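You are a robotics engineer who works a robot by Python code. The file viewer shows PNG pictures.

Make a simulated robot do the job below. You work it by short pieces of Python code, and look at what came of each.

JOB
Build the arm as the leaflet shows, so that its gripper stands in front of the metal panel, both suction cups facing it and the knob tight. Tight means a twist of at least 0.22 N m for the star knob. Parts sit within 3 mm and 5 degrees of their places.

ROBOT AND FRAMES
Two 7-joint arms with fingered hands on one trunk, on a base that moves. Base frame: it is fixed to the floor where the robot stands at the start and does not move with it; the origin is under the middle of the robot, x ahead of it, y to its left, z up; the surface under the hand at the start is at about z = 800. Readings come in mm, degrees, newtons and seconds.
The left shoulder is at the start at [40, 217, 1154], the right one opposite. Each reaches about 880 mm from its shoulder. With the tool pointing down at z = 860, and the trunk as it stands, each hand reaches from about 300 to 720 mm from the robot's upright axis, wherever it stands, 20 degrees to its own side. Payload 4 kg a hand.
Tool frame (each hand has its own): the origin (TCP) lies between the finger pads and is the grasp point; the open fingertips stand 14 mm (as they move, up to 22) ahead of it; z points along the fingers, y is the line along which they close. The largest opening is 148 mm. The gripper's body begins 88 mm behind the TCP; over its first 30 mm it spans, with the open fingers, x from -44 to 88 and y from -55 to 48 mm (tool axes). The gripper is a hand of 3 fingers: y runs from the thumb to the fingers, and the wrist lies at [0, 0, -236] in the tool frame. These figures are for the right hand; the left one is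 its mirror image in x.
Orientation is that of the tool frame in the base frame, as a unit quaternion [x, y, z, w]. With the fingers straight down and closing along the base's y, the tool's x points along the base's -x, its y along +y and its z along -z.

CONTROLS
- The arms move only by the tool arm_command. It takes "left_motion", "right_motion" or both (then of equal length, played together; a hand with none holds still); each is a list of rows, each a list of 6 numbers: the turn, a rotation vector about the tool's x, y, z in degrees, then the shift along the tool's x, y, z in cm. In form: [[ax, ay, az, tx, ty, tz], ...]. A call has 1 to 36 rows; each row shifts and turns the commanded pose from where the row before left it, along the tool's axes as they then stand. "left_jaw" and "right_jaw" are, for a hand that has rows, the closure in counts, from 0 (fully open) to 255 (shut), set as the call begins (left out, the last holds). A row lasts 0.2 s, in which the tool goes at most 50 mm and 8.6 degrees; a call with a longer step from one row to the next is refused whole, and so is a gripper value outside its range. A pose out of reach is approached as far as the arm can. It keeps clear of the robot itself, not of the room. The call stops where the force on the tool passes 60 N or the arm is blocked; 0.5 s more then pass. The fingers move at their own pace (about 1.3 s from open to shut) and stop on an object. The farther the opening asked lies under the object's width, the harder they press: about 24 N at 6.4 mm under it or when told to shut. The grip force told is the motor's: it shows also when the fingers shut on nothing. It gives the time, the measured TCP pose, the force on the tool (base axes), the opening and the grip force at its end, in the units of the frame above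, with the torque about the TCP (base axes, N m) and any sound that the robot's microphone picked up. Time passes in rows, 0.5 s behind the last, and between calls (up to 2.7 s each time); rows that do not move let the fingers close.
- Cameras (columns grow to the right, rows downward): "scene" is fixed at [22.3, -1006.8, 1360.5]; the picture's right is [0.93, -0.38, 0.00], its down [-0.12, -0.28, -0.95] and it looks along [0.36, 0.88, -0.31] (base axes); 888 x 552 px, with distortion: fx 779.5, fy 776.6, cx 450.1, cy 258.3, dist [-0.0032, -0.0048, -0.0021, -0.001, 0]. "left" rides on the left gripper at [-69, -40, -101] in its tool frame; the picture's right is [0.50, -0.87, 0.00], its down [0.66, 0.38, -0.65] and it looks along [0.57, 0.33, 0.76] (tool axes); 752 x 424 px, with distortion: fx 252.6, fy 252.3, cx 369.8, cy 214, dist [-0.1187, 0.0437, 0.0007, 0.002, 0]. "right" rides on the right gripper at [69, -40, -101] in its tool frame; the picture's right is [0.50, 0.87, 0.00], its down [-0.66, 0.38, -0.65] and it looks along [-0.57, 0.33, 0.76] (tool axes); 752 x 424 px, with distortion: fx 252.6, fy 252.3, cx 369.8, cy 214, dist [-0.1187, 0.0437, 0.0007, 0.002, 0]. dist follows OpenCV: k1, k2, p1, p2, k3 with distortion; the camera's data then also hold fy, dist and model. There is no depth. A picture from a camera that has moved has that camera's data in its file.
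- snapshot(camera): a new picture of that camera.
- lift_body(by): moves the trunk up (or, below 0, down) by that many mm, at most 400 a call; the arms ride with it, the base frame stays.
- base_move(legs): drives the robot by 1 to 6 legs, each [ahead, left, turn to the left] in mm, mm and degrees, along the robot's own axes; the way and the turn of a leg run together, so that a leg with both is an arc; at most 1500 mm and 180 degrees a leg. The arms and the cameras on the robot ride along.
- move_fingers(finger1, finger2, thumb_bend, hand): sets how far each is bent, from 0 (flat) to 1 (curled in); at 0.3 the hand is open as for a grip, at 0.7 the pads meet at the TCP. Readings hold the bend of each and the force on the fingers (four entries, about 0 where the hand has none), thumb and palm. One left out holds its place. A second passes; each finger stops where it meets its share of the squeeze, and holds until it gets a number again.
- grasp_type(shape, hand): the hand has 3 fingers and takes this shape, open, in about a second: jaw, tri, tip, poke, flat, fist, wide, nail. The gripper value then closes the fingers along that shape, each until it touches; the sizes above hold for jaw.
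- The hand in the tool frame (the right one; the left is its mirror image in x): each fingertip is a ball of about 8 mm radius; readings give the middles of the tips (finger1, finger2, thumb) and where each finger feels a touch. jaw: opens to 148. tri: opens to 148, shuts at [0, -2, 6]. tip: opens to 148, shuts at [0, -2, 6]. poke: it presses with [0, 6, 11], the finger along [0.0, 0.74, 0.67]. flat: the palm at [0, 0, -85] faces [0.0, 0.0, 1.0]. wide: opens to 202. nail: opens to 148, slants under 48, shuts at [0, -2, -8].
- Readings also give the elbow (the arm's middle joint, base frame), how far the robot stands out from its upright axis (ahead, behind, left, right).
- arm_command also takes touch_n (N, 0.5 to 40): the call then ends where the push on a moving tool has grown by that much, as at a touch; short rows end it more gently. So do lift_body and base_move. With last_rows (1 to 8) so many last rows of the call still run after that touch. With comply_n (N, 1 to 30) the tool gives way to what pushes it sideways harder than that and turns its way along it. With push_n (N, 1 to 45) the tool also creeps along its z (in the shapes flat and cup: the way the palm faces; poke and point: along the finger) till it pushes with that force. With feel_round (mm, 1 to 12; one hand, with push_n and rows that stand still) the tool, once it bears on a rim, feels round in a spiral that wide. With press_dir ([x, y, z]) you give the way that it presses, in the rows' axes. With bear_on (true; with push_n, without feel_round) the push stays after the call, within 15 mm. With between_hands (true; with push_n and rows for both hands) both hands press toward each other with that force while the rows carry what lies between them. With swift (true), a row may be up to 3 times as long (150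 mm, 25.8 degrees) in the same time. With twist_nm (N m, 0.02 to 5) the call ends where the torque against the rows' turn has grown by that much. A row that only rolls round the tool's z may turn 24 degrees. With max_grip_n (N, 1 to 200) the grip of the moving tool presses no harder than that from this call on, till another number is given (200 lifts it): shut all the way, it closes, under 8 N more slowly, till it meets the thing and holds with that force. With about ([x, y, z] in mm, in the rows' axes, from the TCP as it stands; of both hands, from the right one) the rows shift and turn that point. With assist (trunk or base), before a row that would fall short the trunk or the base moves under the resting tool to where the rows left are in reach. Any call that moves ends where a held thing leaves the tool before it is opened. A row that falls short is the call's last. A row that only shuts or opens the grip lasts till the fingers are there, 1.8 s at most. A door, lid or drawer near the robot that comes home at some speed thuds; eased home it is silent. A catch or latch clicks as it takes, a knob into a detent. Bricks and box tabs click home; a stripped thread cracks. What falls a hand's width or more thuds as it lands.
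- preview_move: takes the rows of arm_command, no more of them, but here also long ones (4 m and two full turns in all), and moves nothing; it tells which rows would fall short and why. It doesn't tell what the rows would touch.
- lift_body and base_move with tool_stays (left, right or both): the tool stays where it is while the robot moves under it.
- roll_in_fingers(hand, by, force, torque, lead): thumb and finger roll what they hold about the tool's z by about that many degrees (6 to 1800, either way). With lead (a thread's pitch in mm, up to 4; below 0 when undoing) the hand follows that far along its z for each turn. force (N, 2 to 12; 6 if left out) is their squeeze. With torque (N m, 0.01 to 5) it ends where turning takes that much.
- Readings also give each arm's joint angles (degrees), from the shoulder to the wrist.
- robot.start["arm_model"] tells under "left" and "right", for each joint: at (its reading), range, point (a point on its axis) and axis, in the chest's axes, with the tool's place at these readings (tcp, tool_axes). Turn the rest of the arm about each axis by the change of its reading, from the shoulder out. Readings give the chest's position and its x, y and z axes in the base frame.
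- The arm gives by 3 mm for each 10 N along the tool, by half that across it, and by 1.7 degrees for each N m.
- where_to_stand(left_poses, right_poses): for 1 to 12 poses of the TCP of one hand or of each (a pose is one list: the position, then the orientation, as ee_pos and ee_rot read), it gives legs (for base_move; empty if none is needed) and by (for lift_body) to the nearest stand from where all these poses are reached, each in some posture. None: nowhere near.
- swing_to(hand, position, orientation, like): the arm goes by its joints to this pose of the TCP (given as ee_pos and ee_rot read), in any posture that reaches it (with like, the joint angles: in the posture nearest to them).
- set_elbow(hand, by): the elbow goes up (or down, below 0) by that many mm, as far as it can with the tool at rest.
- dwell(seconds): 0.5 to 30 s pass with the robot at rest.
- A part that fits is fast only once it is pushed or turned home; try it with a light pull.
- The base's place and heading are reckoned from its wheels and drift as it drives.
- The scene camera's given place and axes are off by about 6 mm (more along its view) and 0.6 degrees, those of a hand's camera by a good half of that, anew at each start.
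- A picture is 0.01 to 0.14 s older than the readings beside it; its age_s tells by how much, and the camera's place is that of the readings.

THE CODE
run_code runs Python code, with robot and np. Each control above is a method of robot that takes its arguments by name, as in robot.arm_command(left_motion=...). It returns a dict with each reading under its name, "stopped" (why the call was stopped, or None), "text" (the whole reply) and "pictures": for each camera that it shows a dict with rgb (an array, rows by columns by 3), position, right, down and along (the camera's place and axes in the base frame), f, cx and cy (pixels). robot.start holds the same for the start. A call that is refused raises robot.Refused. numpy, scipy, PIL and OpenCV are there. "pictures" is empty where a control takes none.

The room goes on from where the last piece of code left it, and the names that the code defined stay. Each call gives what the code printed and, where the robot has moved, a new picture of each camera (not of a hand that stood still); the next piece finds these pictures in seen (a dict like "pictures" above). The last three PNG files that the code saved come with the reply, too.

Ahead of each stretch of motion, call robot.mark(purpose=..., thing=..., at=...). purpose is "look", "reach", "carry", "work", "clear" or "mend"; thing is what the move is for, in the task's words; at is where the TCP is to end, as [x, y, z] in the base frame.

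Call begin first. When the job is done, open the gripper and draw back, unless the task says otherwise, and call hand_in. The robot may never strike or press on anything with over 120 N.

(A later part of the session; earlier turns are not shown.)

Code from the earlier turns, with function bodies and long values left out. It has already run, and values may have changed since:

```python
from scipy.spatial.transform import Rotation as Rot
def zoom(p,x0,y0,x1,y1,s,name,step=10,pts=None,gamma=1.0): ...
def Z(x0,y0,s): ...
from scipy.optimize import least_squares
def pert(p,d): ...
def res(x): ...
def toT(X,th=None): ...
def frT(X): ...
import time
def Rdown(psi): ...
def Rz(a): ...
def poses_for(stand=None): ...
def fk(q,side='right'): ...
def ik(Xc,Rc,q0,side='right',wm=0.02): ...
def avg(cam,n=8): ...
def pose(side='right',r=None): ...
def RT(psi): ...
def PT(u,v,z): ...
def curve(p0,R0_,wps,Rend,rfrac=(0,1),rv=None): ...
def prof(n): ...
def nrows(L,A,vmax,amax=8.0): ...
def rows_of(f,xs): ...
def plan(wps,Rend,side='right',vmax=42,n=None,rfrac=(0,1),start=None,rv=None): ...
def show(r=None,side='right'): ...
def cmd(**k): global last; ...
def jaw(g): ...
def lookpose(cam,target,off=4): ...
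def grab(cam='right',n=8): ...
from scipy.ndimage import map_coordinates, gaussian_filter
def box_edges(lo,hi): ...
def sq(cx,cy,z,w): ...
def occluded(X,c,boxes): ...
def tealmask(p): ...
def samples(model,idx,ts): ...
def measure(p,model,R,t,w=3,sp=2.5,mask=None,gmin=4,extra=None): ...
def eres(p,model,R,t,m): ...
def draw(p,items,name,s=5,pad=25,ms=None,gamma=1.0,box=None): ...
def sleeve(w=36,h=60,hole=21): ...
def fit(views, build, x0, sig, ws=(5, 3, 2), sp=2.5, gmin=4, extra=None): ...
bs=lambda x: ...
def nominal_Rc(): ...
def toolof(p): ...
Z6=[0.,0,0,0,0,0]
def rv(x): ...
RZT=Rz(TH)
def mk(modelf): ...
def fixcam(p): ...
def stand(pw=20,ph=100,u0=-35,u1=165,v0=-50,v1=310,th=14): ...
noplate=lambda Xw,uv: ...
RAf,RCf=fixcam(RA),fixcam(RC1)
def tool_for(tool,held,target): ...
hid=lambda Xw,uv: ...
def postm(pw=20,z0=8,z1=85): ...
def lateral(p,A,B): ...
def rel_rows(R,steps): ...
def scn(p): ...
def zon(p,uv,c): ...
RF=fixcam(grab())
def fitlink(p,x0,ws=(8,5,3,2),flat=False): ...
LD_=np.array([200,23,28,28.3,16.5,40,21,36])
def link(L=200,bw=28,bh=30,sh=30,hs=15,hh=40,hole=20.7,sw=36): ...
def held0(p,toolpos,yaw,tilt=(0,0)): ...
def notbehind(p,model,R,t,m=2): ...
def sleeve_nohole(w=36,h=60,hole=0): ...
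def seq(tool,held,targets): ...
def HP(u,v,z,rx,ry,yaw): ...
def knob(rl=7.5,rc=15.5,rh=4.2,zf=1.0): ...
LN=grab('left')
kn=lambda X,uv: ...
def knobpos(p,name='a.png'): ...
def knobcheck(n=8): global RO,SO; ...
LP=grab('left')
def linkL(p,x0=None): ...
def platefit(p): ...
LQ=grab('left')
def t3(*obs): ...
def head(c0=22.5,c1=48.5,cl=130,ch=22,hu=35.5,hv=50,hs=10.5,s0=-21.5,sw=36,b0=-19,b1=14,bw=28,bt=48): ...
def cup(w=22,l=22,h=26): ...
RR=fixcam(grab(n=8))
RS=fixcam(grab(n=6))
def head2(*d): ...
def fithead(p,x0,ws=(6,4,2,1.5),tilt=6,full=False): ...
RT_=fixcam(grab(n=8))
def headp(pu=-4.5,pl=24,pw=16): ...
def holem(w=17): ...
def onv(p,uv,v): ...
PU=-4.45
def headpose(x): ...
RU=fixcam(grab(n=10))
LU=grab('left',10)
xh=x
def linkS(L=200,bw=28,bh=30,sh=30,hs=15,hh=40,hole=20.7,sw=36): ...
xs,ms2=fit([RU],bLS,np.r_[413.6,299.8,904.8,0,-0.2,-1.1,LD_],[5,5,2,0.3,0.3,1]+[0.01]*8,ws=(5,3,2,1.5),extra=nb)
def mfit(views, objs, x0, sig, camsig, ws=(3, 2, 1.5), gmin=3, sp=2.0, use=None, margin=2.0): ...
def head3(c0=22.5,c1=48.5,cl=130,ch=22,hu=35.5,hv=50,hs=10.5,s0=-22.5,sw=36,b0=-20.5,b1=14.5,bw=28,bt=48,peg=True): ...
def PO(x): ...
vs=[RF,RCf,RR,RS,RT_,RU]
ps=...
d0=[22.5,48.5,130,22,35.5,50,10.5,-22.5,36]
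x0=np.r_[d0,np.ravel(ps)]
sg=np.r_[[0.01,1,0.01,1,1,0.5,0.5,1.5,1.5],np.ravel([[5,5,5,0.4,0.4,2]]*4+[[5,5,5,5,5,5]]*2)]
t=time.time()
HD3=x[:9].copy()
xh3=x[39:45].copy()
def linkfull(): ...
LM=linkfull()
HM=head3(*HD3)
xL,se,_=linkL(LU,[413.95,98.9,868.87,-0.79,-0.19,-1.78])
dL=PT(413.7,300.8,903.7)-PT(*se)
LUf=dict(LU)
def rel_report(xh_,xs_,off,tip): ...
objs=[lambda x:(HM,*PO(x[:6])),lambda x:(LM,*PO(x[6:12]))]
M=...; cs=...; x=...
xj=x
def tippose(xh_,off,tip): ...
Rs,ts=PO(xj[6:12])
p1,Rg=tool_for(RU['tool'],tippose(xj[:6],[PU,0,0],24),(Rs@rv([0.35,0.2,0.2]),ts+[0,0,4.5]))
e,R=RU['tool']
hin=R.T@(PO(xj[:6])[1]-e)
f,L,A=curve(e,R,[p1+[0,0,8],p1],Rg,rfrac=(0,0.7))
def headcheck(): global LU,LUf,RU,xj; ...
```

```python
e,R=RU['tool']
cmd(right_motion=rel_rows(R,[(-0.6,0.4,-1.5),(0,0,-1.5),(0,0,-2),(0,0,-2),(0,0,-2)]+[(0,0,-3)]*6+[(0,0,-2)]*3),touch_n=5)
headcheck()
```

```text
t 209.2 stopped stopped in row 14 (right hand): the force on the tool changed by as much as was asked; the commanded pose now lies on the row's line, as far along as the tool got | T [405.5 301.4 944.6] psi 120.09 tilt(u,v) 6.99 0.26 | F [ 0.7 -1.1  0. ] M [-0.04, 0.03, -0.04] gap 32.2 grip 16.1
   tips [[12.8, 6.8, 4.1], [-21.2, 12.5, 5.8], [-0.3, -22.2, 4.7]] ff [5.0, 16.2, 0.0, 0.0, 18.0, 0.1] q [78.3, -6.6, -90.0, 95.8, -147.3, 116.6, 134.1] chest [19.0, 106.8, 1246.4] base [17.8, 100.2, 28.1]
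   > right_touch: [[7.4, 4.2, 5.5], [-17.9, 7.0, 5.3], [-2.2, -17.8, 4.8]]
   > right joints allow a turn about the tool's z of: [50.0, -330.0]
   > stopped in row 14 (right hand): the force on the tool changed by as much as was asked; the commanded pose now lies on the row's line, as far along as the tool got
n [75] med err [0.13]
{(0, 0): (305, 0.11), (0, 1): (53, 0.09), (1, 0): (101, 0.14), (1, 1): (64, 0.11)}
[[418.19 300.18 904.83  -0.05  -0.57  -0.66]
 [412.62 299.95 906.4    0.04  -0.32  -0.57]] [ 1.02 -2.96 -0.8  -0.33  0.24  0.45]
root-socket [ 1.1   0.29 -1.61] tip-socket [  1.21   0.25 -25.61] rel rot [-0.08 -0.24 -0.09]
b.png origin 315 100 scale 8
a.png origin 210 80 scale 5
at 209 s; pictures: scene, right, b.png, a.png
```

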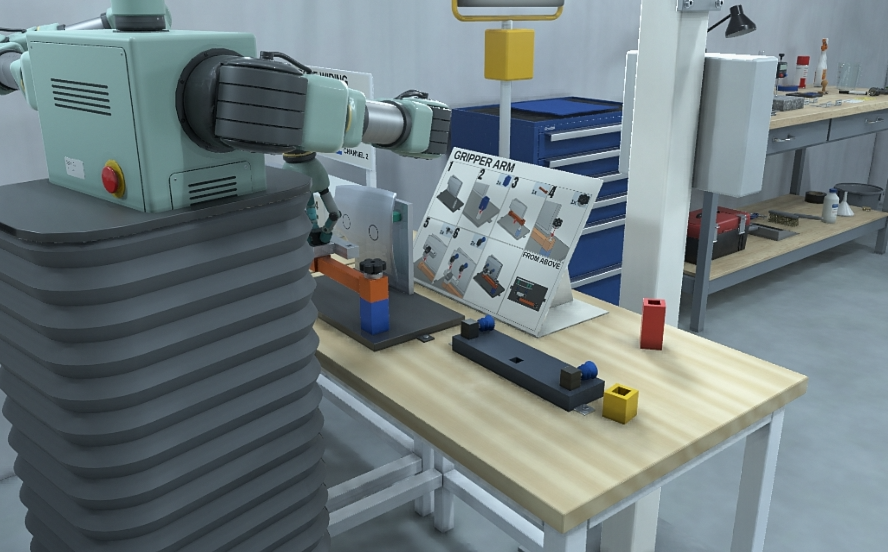

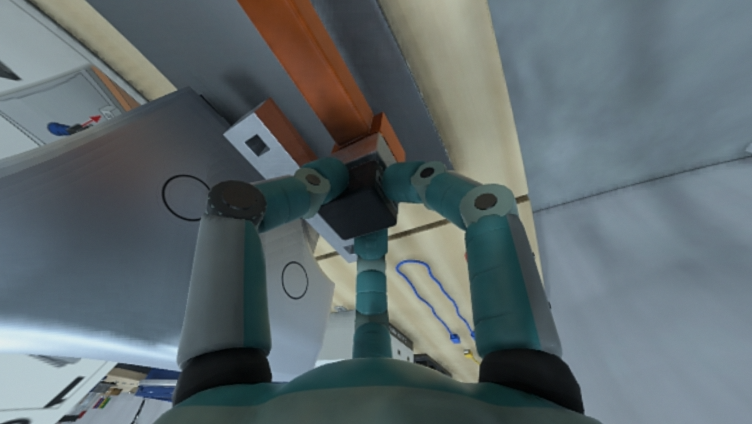

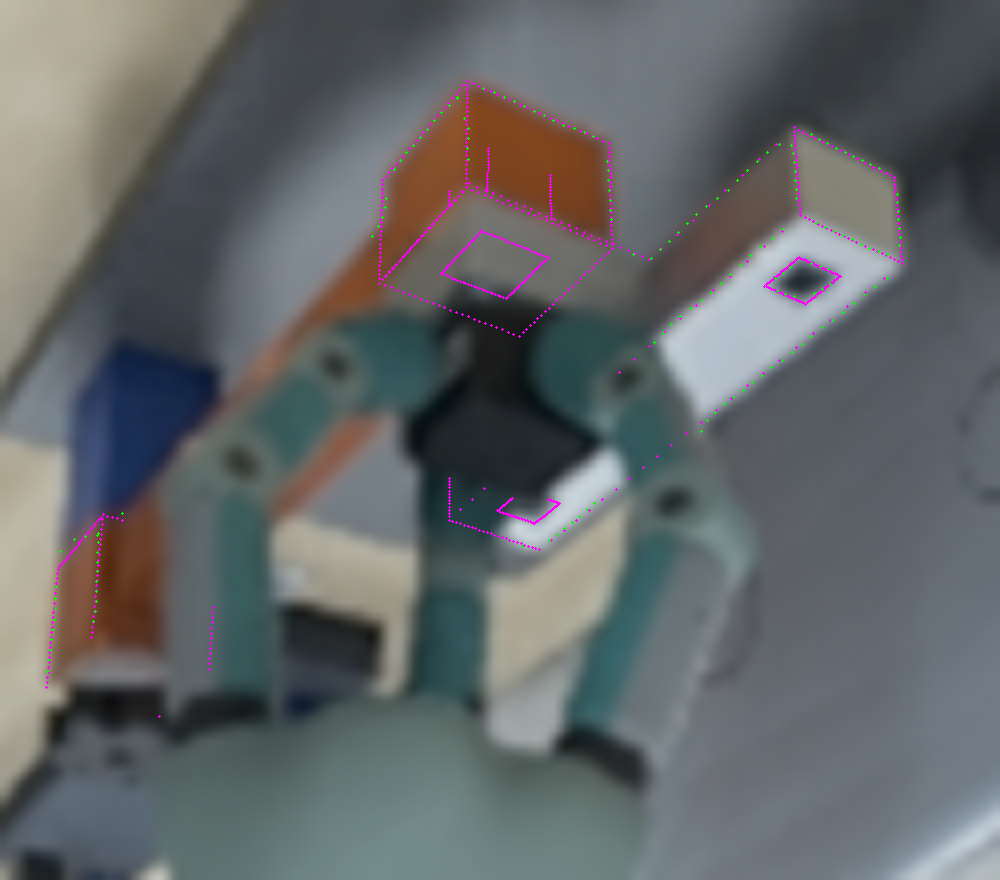

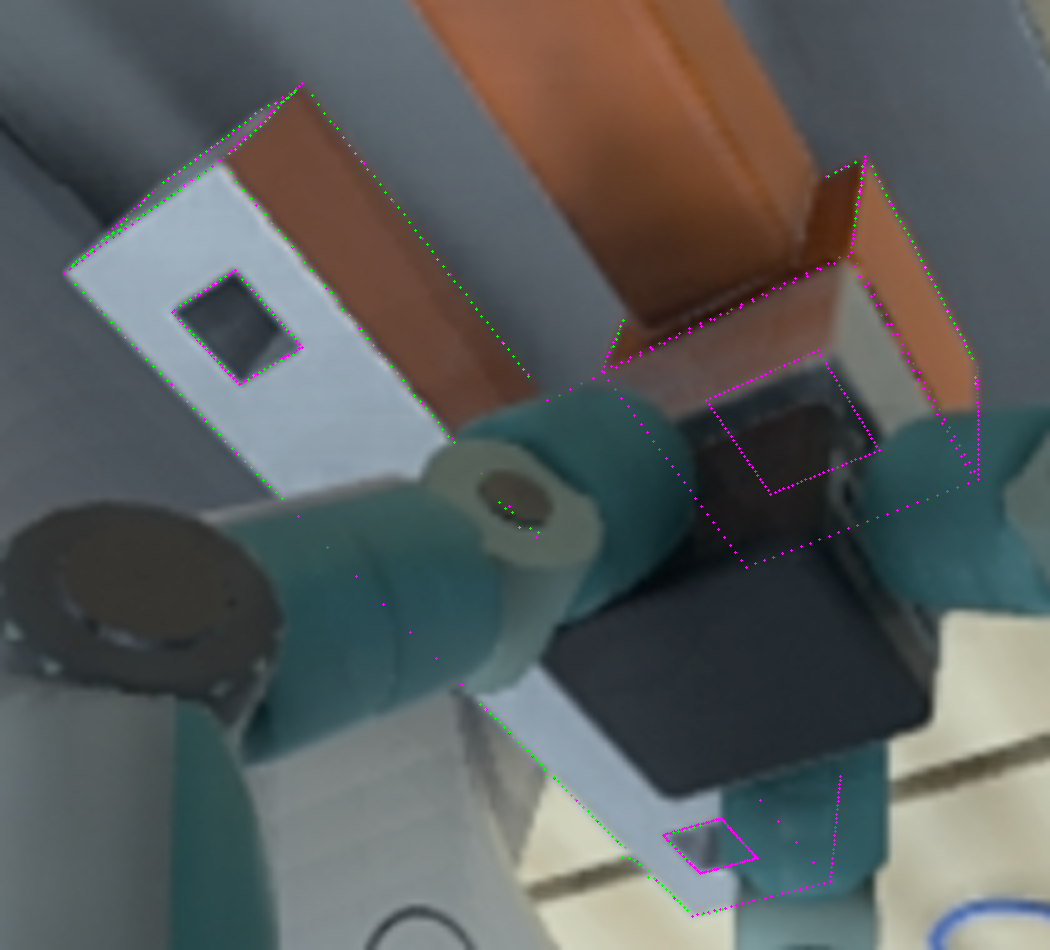

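```python
def platem():
    B=[((-35,-50.5,-14),(165,309.5,0))]
    return dict(B=B+[((95,95,0),(150,310,210))],E=[e for e in box_edges(*B[0]) if not(e[0][0]>100 and e[1][0]>100)])
PM=platem()
def link_vs_plate(p,name=None,yaw0=-1):
    # link hinged at the post; left camera free
    def lo(x):
        R=RZT@rv([x[1],0,0])@Rz(0.35+x[0]); m=link(*LD_)
        E=[e for e in box_edges(*m['B'][2]) if e[0][2]==0 or e[1][2]==0]
        return dict(B=m['B'],E=E),R,PT(410.3,101.2,876)
    ob=[lo,lambda x:(PM,RZT@Rz(0.35),PT(410.3,101.2+x[2],816)),lambda x:(dict(B=[((-18,-18,0),(18,18,60))],E=[e for e in box_edges((-18,-18,0),(18,18,60)) if e[0][2]==0]),RZT@Rz(0.35),PT(410.3,101.2,816))]
    q=dict(p); q['position']=p['position']+PT(-4,-1,6)
    x,cs,M=mfit([q],ob,[yaw0,-0.1,0],[3,0.3,0.01],[(6,0.8)],ws=(4,3,2,1.5),sp=1.5,gmin=3)
    if name: draw(cs[0],[o(x) for o in ob],name,s=5,ms=list(M.values()),gamma=0.8)
    return x
for p,y in ((LN,0),(LP,0),(LQ,-1.4),(LU,-1.4)): print(link_vs_plate(p,'a.png',y))
```

```text
{(0, 0): (46, 0.2), (0, 1): (268, 0.13), (0, 2): (28, 0.18)}
a.png origin 288 3 scale 5
[  0.11  -0.76   0.     0.45  -0.44 -10.54  -0.97  -0.32   0.31]
{(0, 0): (46, 0.16), (0, 1): (264, 0.16), (0, 2): (28, 0.15)}
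a.png origin 288 3 scale 5
[  0.21  -0.84   0.     0.31  -0.55 -11.04  -1.    -0.33   0.35]
{(0, 0): (45, 0.17), (0, 1): (280, 0.15), (0, 2): (28, 0.17)}
a.png origin 288 3 scale 5
[ -1.25  -0.28   0.     0.98   0.17 -13.74  -1.22  -0.38   0.29]
{(0, 0): (44, 0.15), (0, 1): (267, 0.18), (0, 2): (26, 0.14)}
a.png origin 288 3 scale 5
[ -1.29  -0.28   0.     1.54   1.26 -10.63  -1.25  -0.19  -0.03]
at 209 s; pictures: a.png
```

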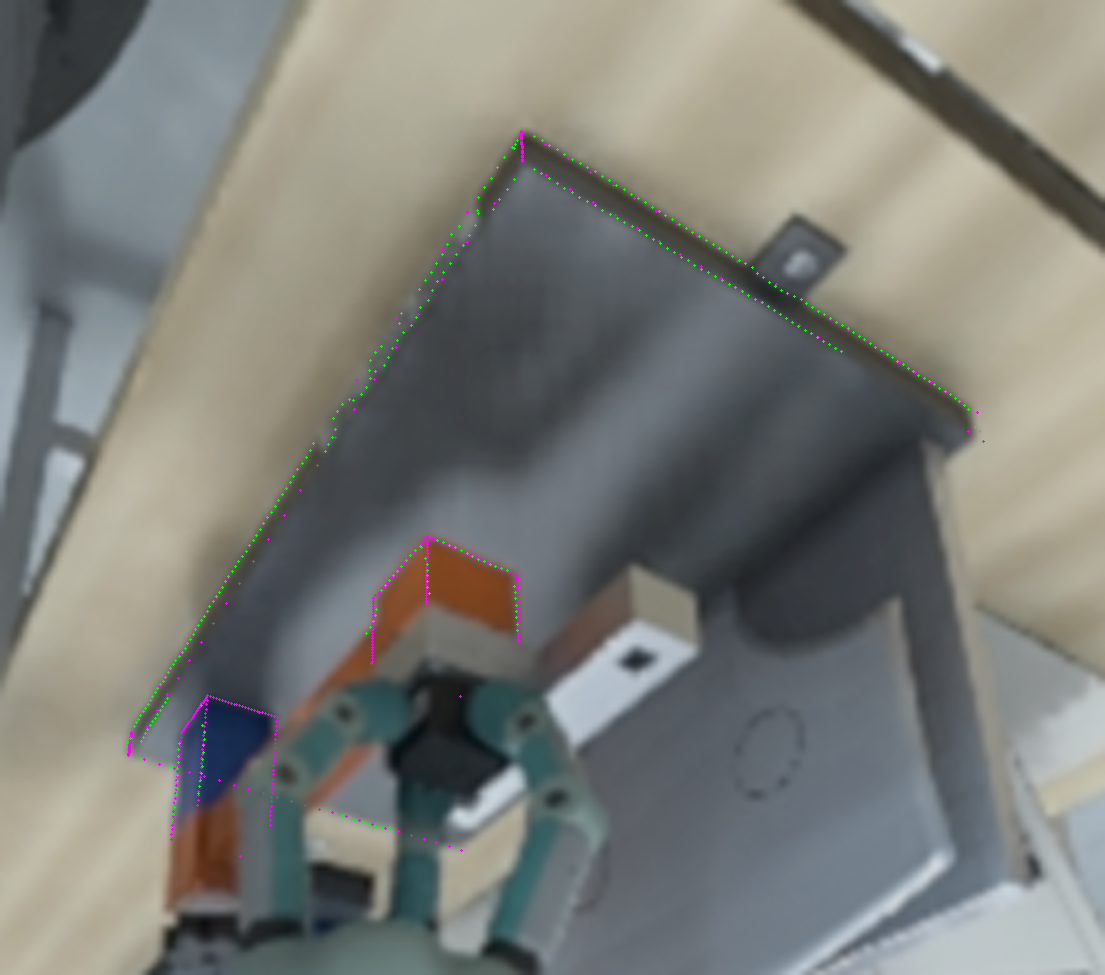

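```python
e,R=RU['tool']
robot.mark(purpose='work',thing='orange link',at=[float(a) for a in e+PT(-5,0,0)])
hold=HP(410.3,101.2,876,0,0,0)
rows=seq((e,R),hold,[HP(410.3,101.2,876,0,0,a) for a in np.linspace(0,1.55,7)[1:]])
cmd(right_motion=rows,touch_n=8)
LV=grab('left',10); print(link_vs_plate(LV,'a.png',-0.5))
```

```text
t 210.7 stopped None | T [401.8 301.5 944.1] psi 121.21 tilt(u,v) 7.20 0.47 | F [ 2.6 -2.2  0.2] M [-0.02, -0.03, -0.02] gap 31.8 grip 15.7
   tips [[12.8, 6.8, 4.1], [-21.2, 11.6, 5.0], [-0.3, -22.2, 4.7]] ff [3.9, 16.3, 0.0, 0.1, 18.0, 0.0] q [80.5, -6.8, -91.8, 96.8, -143.9, 113.8, 136.1] chest [19.3, 108.2, 1242.6] base [17.9, 100.2, 28.1]
   > right_touch: [[8.0, 3.8, 4.8], [-18.9, 7.2, 4.7], [-3.3, -18.0, 4.5]]
   > right joints allow a turn about the tool's z of: [50.0, -330.0]
{(0, 0): (47, 0.19), (0, 1): (275, 0.16), (0, 2): (25, 0.15)}
a.png origin 288 3 scale 5
[ -0.66  -0.32   0.     1.59   1.31 -11.04  -1.31  -0.15  -0.02]
at 211 s; pictures: scene, right, a.png
```

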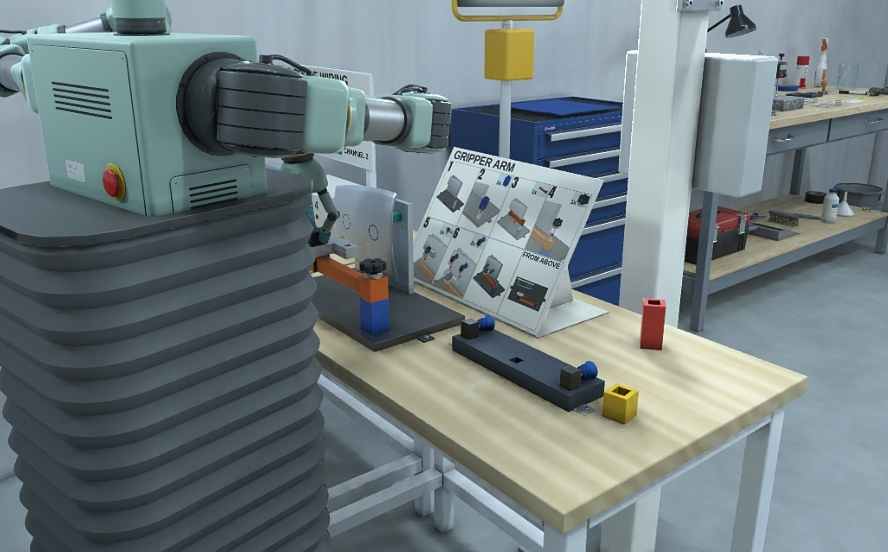

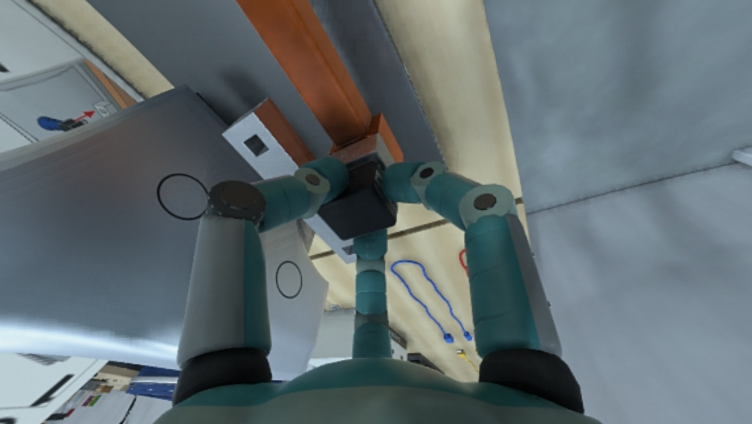

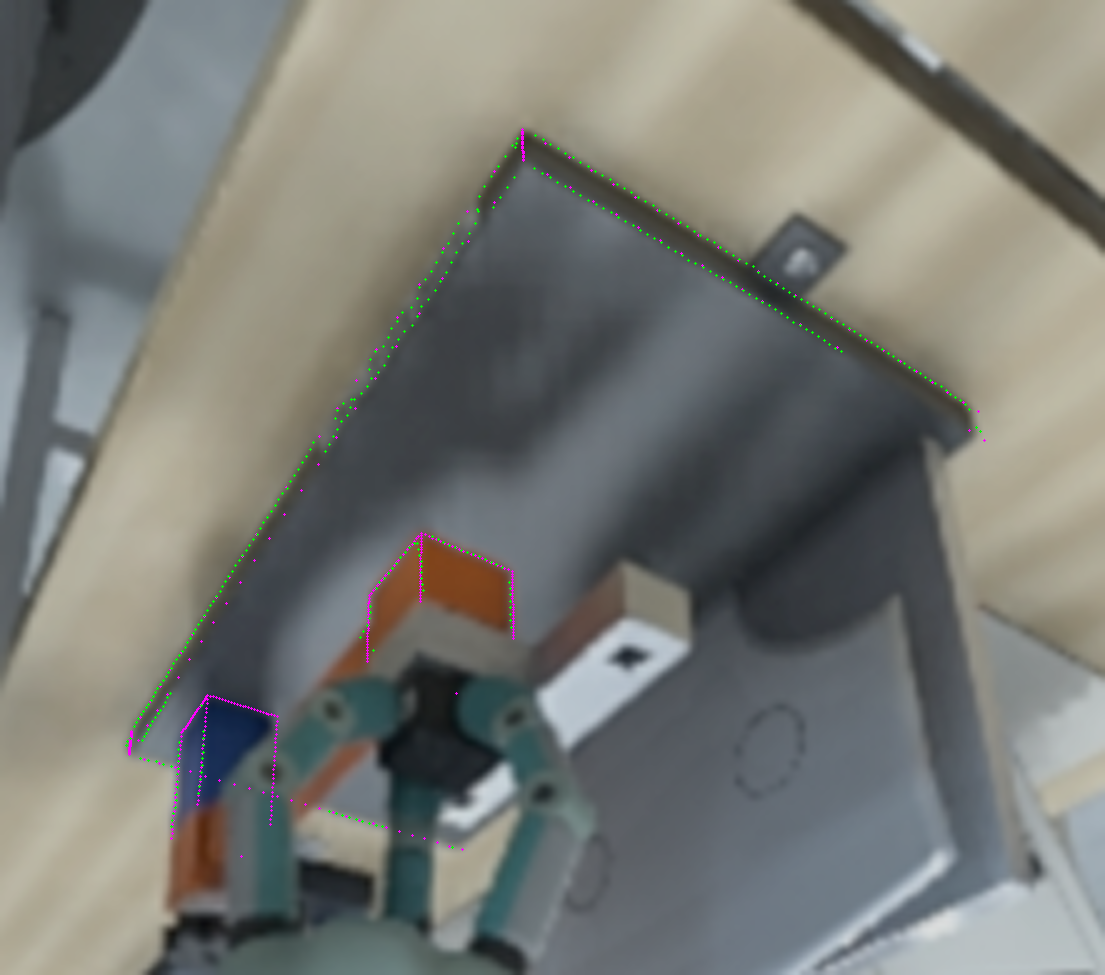

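```python
e,R=pose()
rows=seq((e,R),hold,[HP(410.3,101.2,876,0,0,a) for a in np.linspace(0,0.75,4)[1:]])
cmd(right_motion=rows,touch_n=6)
LV=grab('left',10); print(link_vs_plate(LV,'a.png',0))
```

```text
t 211.9 stopped None | T [398.2 301.4 944.2] psi 122.35 tilt(u,v) 7.05 0.76 | F [ 3.7 -1.2  0.4] M [-0.04, 0.0, -0.03] gap 31.8 grip 16.3
   tips [[12.4, 7.4, 4.2], [-21.2, 11.6, 5.0], [0.1, -22.1, 5.6]] ff [3.2, 16.6, 0.0, 0.0, 17.4, 0.0] q [80.5, -6.8, -91.8, 97.4, -143.7, 113.7, 135.7] chest [19.5, 108.5, 1242.6] base [17.9, 100.2, 28.1]
   > right_touch: [[6.6, 4.5, 5.2], [-19.3, 6.9, 5.0], [-3.0, -18.0, 4.9]]
   > right joints allow a turn about the tool's z of: [50.0, -330.0]
{(0, 0): (47, 0.15), (0, 1): (272, 0.19), (0, 2): (26, 0.13)}
a.png origin 288 3 scale 5
[ -0.11  -0.39   0.     1.73   1.01 -11.86  -1.32  -0.19  -0.02]
at 212 s; pictures: scene, a.png
```

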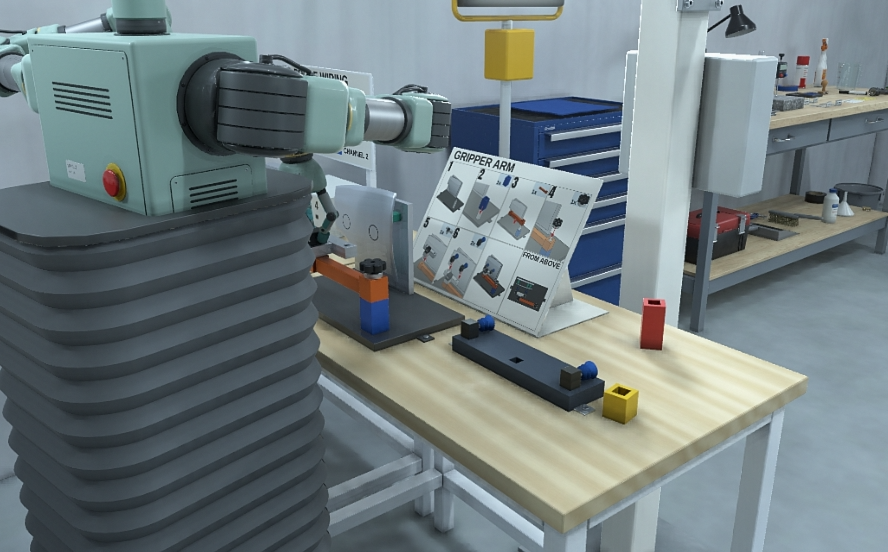

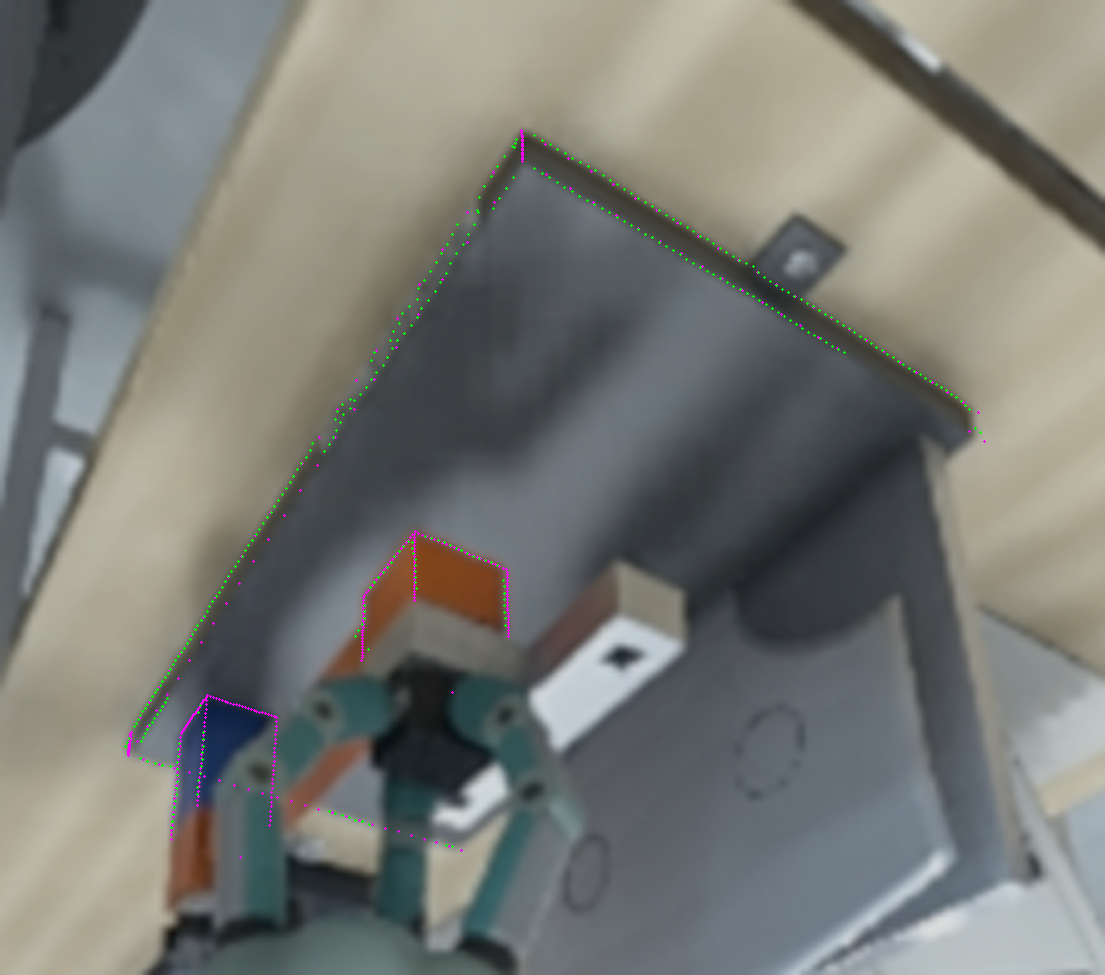

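```python
robot.mark(purpose='clear',thing='gripper head',at=[float(a) for a in pose()[0]+[0,0,60]])
cmd(right_motion=[Z6],right_jaw=jaw(52))
LV=grab('left',10); print(link_vs_plate(LV,'a.png',0))
```

```text
t 214.1 stopped None | T [398.6 300.9 944.4] psi 122.51 tilt(u,v) 6.85 0.62 | F [-0.  -0.1 -0.6] M [-0.03, 0.01, 0.0] gap 51.9 grip 0.1
   tips [[29.1, 17.1, 6.7], [-29.0, 16.8, 6.0], [0.5, -34.5, 6.7]] ff [0.1, 0.0, 0.0, 0.0, 0.1, 0.0] q [80.5, -6.5, -91.7, 97.3, -143.5, 113.5, 135.4] chest [18.3, 107.6, 1241.6] base [17.8, 100.2, 28.1]
   > right joints allow a turn about the tool's z of: [50.0, -330.0]
{(0, 0): (46, 0.17), (0, 1): (268, 0.18), (0, 2): (22, 0.16)}
a.png origin 288 3 scale 5
[ -0.76  -0.27   0.     1.5    0.89 -11.49  -1.26  -0.21  -0.  ]
at 214 s; pictures: scene, right, a.png
```

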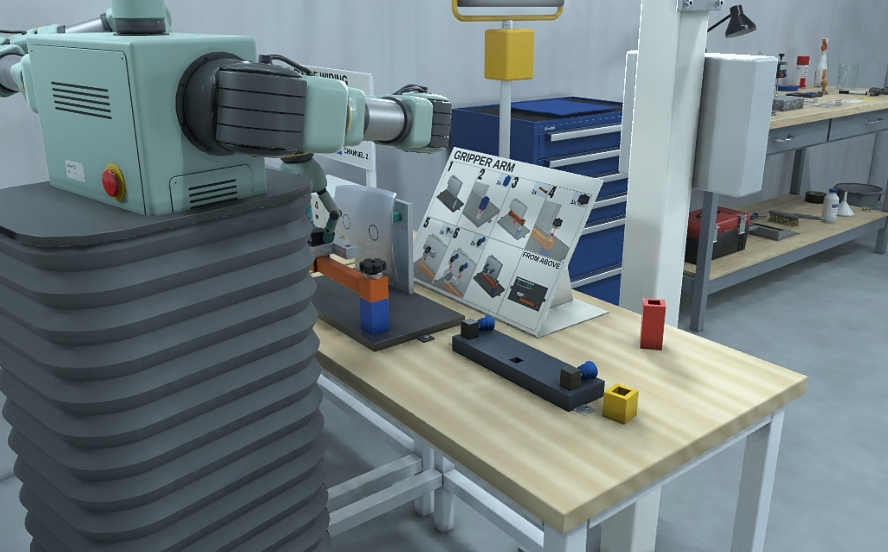

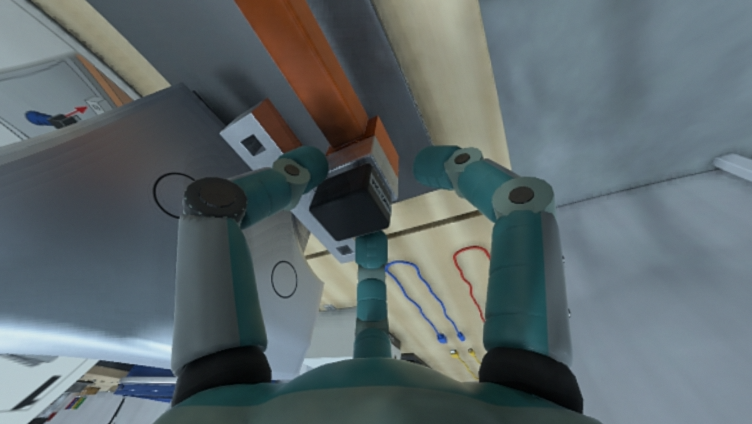

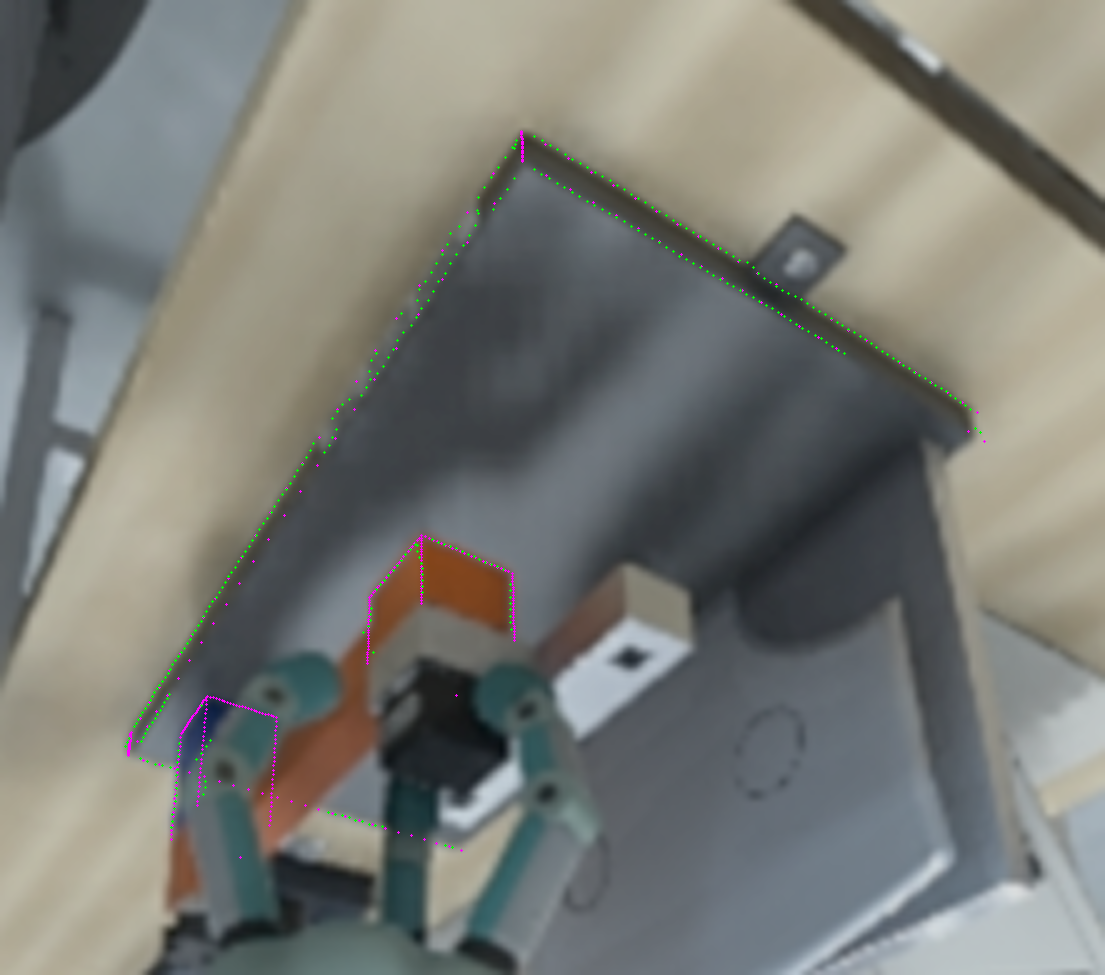

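```python
last=robot.dwell(seconds=1.5); show()
LV=grab('left',10); print(link_vs_plate(LV,None,-0.7))
RV=fixcam(grab(n=8)); e,R=RV['tool']
x,cs,M=mfit([RV],[lambda x:(HM,*PO(x[:6]))],[416,300.3,905,0,-0.4,-0.3],[5,5,5,2,2,3],[(0.001,0.001)],ws=(5,3,2,1.5),sp=1.5); print(x[:6]); Rh,th=PO(x); print('tcp in head',Rh.T@(e-th))
print(platefit(RV)[:6])
```

```text
t 215.6 stopped None | T [400.3 300.4 945.9] psi 122.51 tilt(u,v) 6.85 0.62 | F [0.9 0.1 0.6] M [0.01, 0.02, -0.01] gap 52.4 grip 0.0
   tips [[30.0, 16.2, 5.9], [-29.0, 16.8, 6.0], [0.5, -34.5, 6.7]] ff [0.1, 0.0, 0.0, 0.1, 0.1, 0.1] q [80.5, -6.5, -91.7, 97.3, -143.5, 113.5, 135.4] chest [18.3, 107.6, 1241.6] base [17.9, 100.2, 28.1]
{(0, 0): (47, 0.17), (0, 1): (270, 0.17), (0, 2): (21, 0.18)}
[ -0.78  -0.25   0.     1.78   1.13 -11.3   -1.28  -0.17  -0.03]
{(0, 0): (366, 0.1)}
[415.95 301.12 903.61   0.14  -0.33  -0.23]
tcp in head [-15.68   0.24  40.06]
n [1] med err [0.0]
[410.5  101.39 815.5   -0.    -0.     0.32]
at 216 s; pictures: scene
```

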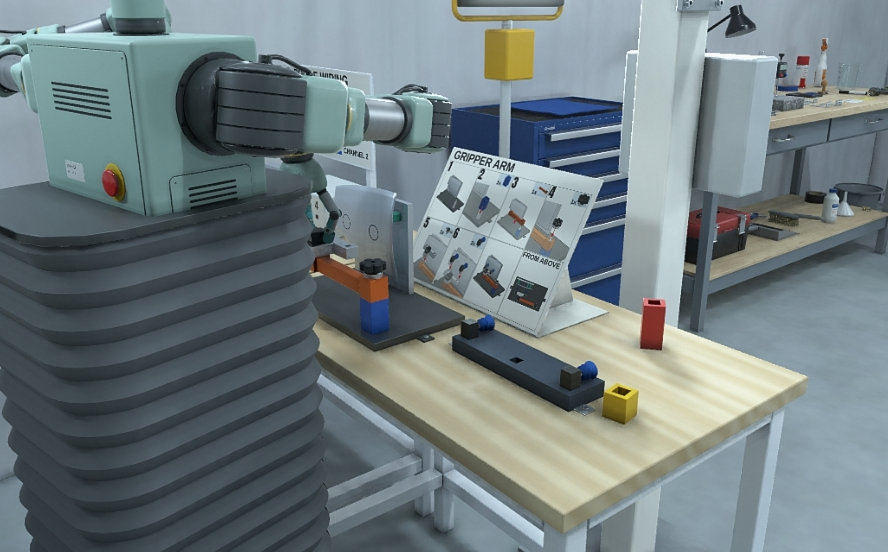

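```python
robot.mark(purpose='mend',thing='orange link',at=[float(a) for a in e])
cmd(right_motion=rel_rows(R,[(4,0,0),(3,0,0)])+[Z6]*9,right_jaw=255,max_grip_n=18)
e,R=pose()
tg=[(hold[0]@Rz(a*0.5),hold[1]) for a in np.linspace(0,2.2,8)[1:]]
rows=[[0,0,-0.1]+r_[3:] for r_ in seq((e,R),hold,[HP(410.3,101.2,876,0,0,a) for a in np.linspace(0,2.2,8)[1:]])]
cmd(right_motion=rows,touch_n=7)
LV=grab('left',10); print(link_vs_plate(LV,None,0.5))
```

```text
t 218.3 stopped None | T [404.  300.4 944.5] psi 122.51 tilt(u,v) 6.85 0.62 | F [-1.2 -0.2 -0.1] M [0.0, -0.02, -0.05] gap 29.5 grip 17.9
   tips [[11.0, 6.7, 4.2], [-20.3, 11.9, 4.9], [0.3, -22.3, 4.7]] ff [12.0, 14.0, 0.1, 0.0, 13.4, 0.1] q [80.5, -6.4, -91.8, 96.6, -143.4, 113.2, 134.7] chest [18.3, 107.6, 1241.6] base [17.8, 100.2, 28.1]
   > right_touch: [[5.8, 3.6, 4.5], [-17.4, 7.8, 4.5], [-2.8, -18.9, 5.2]]
   > right joints allow a turn about the tool's z of: [50.0, -320.0]
t 220.0 stopped None | T [398.4 301.9 943.5] psi 122.76 tilt(u,v) 6.96 0.65 | F [ 2.5 -1.7  0. ] M [-0.02, -0.07, -0.04] gap 29.6 grip 18.2
   tips [[9.5, 5.0, 4.3], [-20.3, 11.9, 4.9], [0.3, -22.3, 4.7]] ff [9.9, 14.8, 0.1, 0.0, 14.9, 0.1] q [80.4, -6.9, -92.0, 97.3, -143.7, 113.5, 135.5] chest [20.2, 108.0, 1242.9] base [17.9, 100.2, 28.1]
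   > right_touch: [[5.1, 2.7, 4.0], [-16.7, 6.9, 5.2], [-3.0, -18.5, 5.6]]
   > right joints allow a turn about the tool's z of: [50.0, -330.0]
{(0, 0): (47, 0.14), (0, 1): (269, 0.17), (0, 2): (25, 0.12)}
[ -0.12  -0.35   0.     1.54   1.11 -11.7   -1.31  -0.19  -0.01]
at 220 s; pictures: scene, right
```

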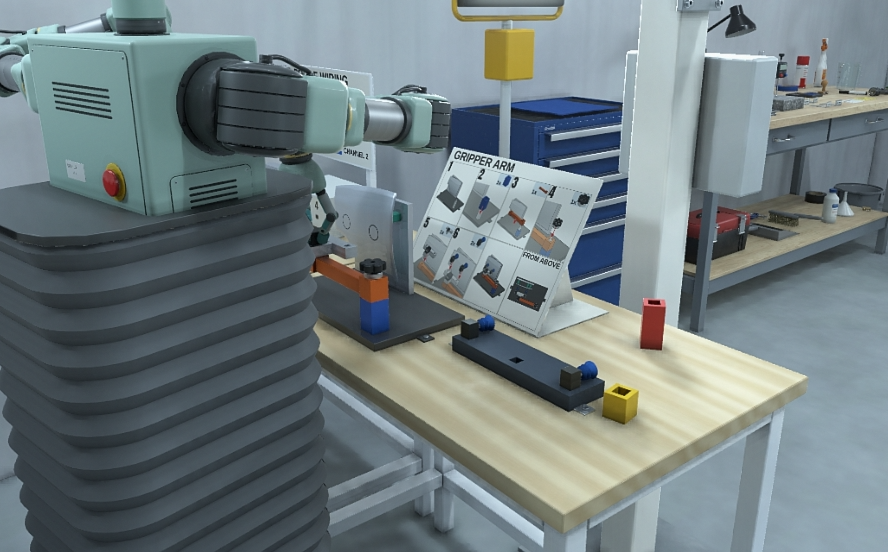

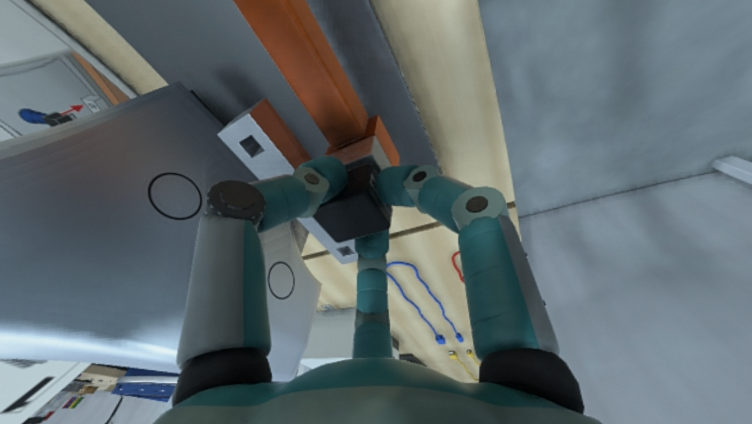

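```python
e,R=pose()
rows=[[0,0,-0.1]+r_[3:] for r_ in seq((e,R),hold,[HP(410.3,101.2,876,0,0,a) for a in np.linspace(0,1.15,5)[1:]])]
cmd(right_motion=rows,touch_n=5)
LV=grab('left',10); print(link_vs_plate(LV,None,0.5))
```

```text
t 221.2 stopped None | T [393.9 302.7 943. ] psi 123.26 tilt(u,v) 7.18 0.72 | F [ 4.5 -0.1  0.4] M [0.03, -0.09, 0.04] gap 29.4 grip 17.4
   tips [[9.5, 5.0, 4.3], [-19.5, 11.5, 5.0], [0.3, -22.3, 4.7]] ff [8.3, 17.0, 0.1, 0.0, 16.0, 0.0] q [80.4, -6.9, -92.2, 98.3, -144.0, 113.7, 135.9] chest [20.5, 108.4, 1242.9] base [17.9, 100.2, 28.1]
   > right_touch: [[4.5, 1.8, 3.8], [-18.3, 6.7, 4.5], [-2.7, -18.7, 4.8]]
   > right joints allow a turn about the tool's z of: [50.0, -330.0]
{(0, 0): (46, 0.17), (0, 1): (267, 0.16), (0, 2): (27, 0.14)}
[  0.3   -0.34   0.     2.18   1.5  -11.6   -1.36  -0.12  -0.05]
at 221 s; pictures: scene, right
```

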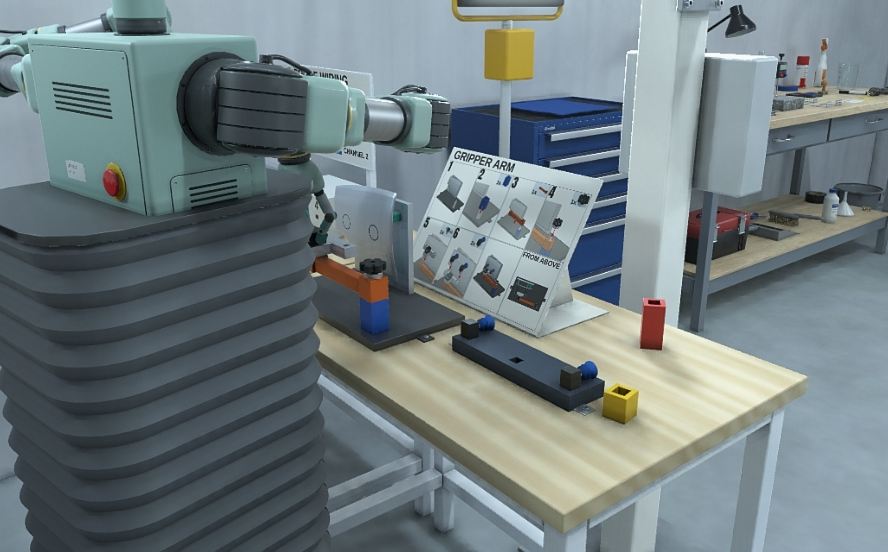

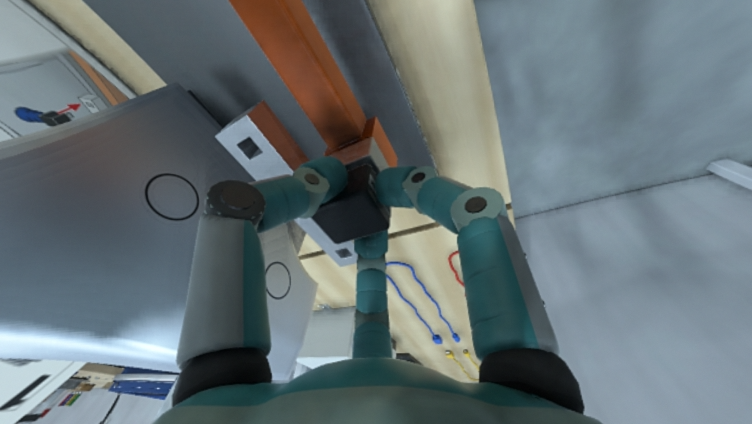

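```python
e,R=pose()
rows=[[0,0,0.1]+r_[3:] for r_ in seq((e,R),hold,[HP(410.3,101.2,876,0,0,a) for a in np.linspace(0,-2.0,5)[1:]])]+[Z6,Z6]
cmd(right_motion=rows); print(last.get('right_mean force'))
LV=grab('left',10); print(link_vs_plate(LV,None,-0.3))
```

```text
t 222.7 stopped None | T [398.9 302.2 944. ] psi 123.22 tilt(u,v) 6.97 0.57 | F [ 0.8  0.5 -0.6] M [-0.0, -0.01, -0.04] gap 29.4 grip 17.9
   tips [[9.5, 5.0, 4.3], [-19.5, 11.5, 5.0], [0.3, -22.3, 4.7]] ff [9.9, 16.9, 0.0, 0.1, 16.2, 0.1] q [80.5, -6.7, -92.0, 97.2, -143.4, 113.2, 134.9] chest [19.7, 107.9, 1242.9] base [17.8, 100.2, 28.1]
   > right_touch: [[5.7, 1.9, 3.5], [-17.3, 6.7, 4.8], [-3.2, -19.3, 5.2]]
   > right joints allow a turn about the tool's z of: [50.0, -320.0]
[0.8, -0.09, -0.08]
{(0, 0): (45, 0.14), (0, 1): (270, 0.18), (0, 2): (26, 0.13)}
[ -0.37  -0.3    0.     1.91   1.14 -10.96  -1.27  -0.13  -0.04]
at 223 s; pictures: scene, right
```

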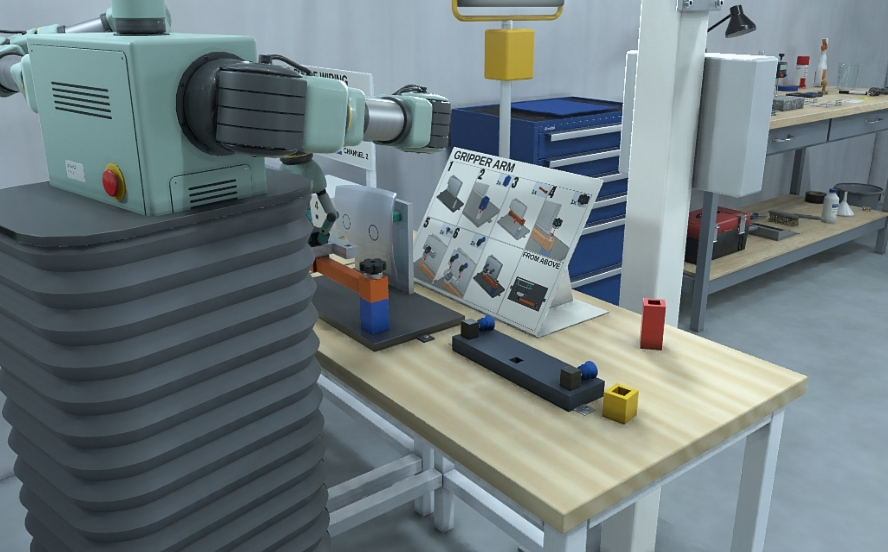

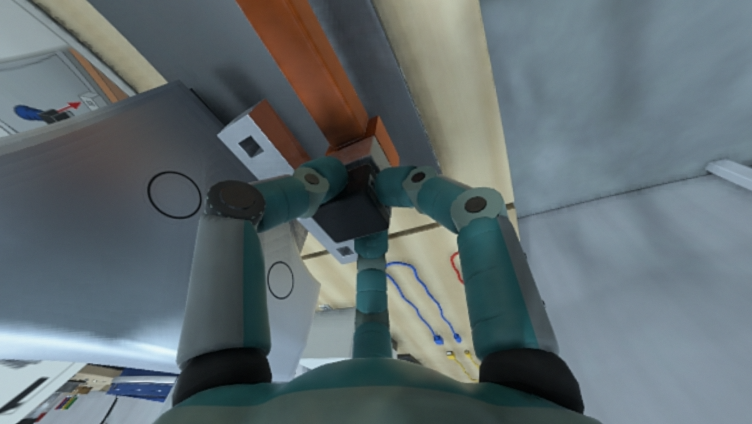

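```python
e,R=pose(); T0=toT(e)
robot.mark(purpose='clear',thing='gripper head',at=[float(a) for a in PT(T0[0],T0[1],990)])
cmd(right_motion=[Z6],right_jaw=jaw(50))
RV=fixcam(grab(n=8)); e,R=RV['tool']; T0=toT(e)
x,cs,M=mfit([RV],[lambda x:(HM,*PO(x[:6]))],[415,300.3,905,0,-0.4,0],[5,5,5,2,2,3],[(0.001,0.001)],ws=(5,3,2,1.5),sp=1.5); print(x[:6]); Rh,th=PO(x); print('tcp in head',Rh.T@(e-th))
LV=grab('left',10); print(link_vs_plate(LV,None,-0.5))
w=[PT(T0[0]+4,T0[1],1025),PT(440,90,1000),PT(503,-43.7,960),PT(503,-43.7,900)]
rows=plan(w,RT(120.3),start=(e,R),rfrac=(0.15,0.8),vmax=38)
f,L,A=curve(e,R,w,RT(120.3)); print(np.round([toT(f(x)[0]) for x in prof(len(rows))]))
print(robot.preview_move(right_motion=rows)['text'].split('\n')[0])
```

```text
t 224.1 stopped None | T [398.8 302.1 944.5] psi 123.38 tilt(u,v) 6.84 0.67 | F [-0.1 -0.3  0.3] M [-0.04, 0.02, 0.02] gap 49.7 grip 0.1
   tips [[28.1, 16.0, 6.1], [-28.0, 16.5, 6.3], [-0.2, -32.4, 6.2]] ff [0.0, 0.0, 0.0, 0.0, 0.0, 0.0] q [80.6, -6.7, -92.0, 97.2, -143.4, 113.3, 134.9] chest [18.6, 108.0, 1241.6] base [17.9, 100.2, 28.1]
   > right joints allow a turn about the tool's z of: [50.0, -320.0]
{(0, 0): (364, 0.13)}
[415.88 300.59 905.46   0.25   0.47   1.38]
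tcp in head [-16.47   1.38  38.24]
{(0, 0): (45, 0.15), (0, 1): (267, 0.18), (0, 2): (22, 0.17)}
[ -0.52  -0.3    0.     1.65   1.08 -11.7   -1.3   -0.2   -0.02]
[[ 400.  301.  944.]
 [ 400.  301.  959.]
 [ 402.  301.  989.]
 [ 407.  283. 1019.]
 [ 413.  247. 1019.]
 [ 419.  210. 1014.]
 [ 426.  173. 1010.]
 [ 433.  137. 1005.]
 [ 442.  101.  999.]
 [ 453.   66.  992.]
 [ 467.   33.  983.]
 [ 483.   -0.  973.]
 [ 497.  -32.  960.]
 [ 503.  -44.  932.]
 [ 503.  -44.  911.]
 [ 503.  -44.  900.]]
every row is in reach
at 224 s; pictures: scene, right
```

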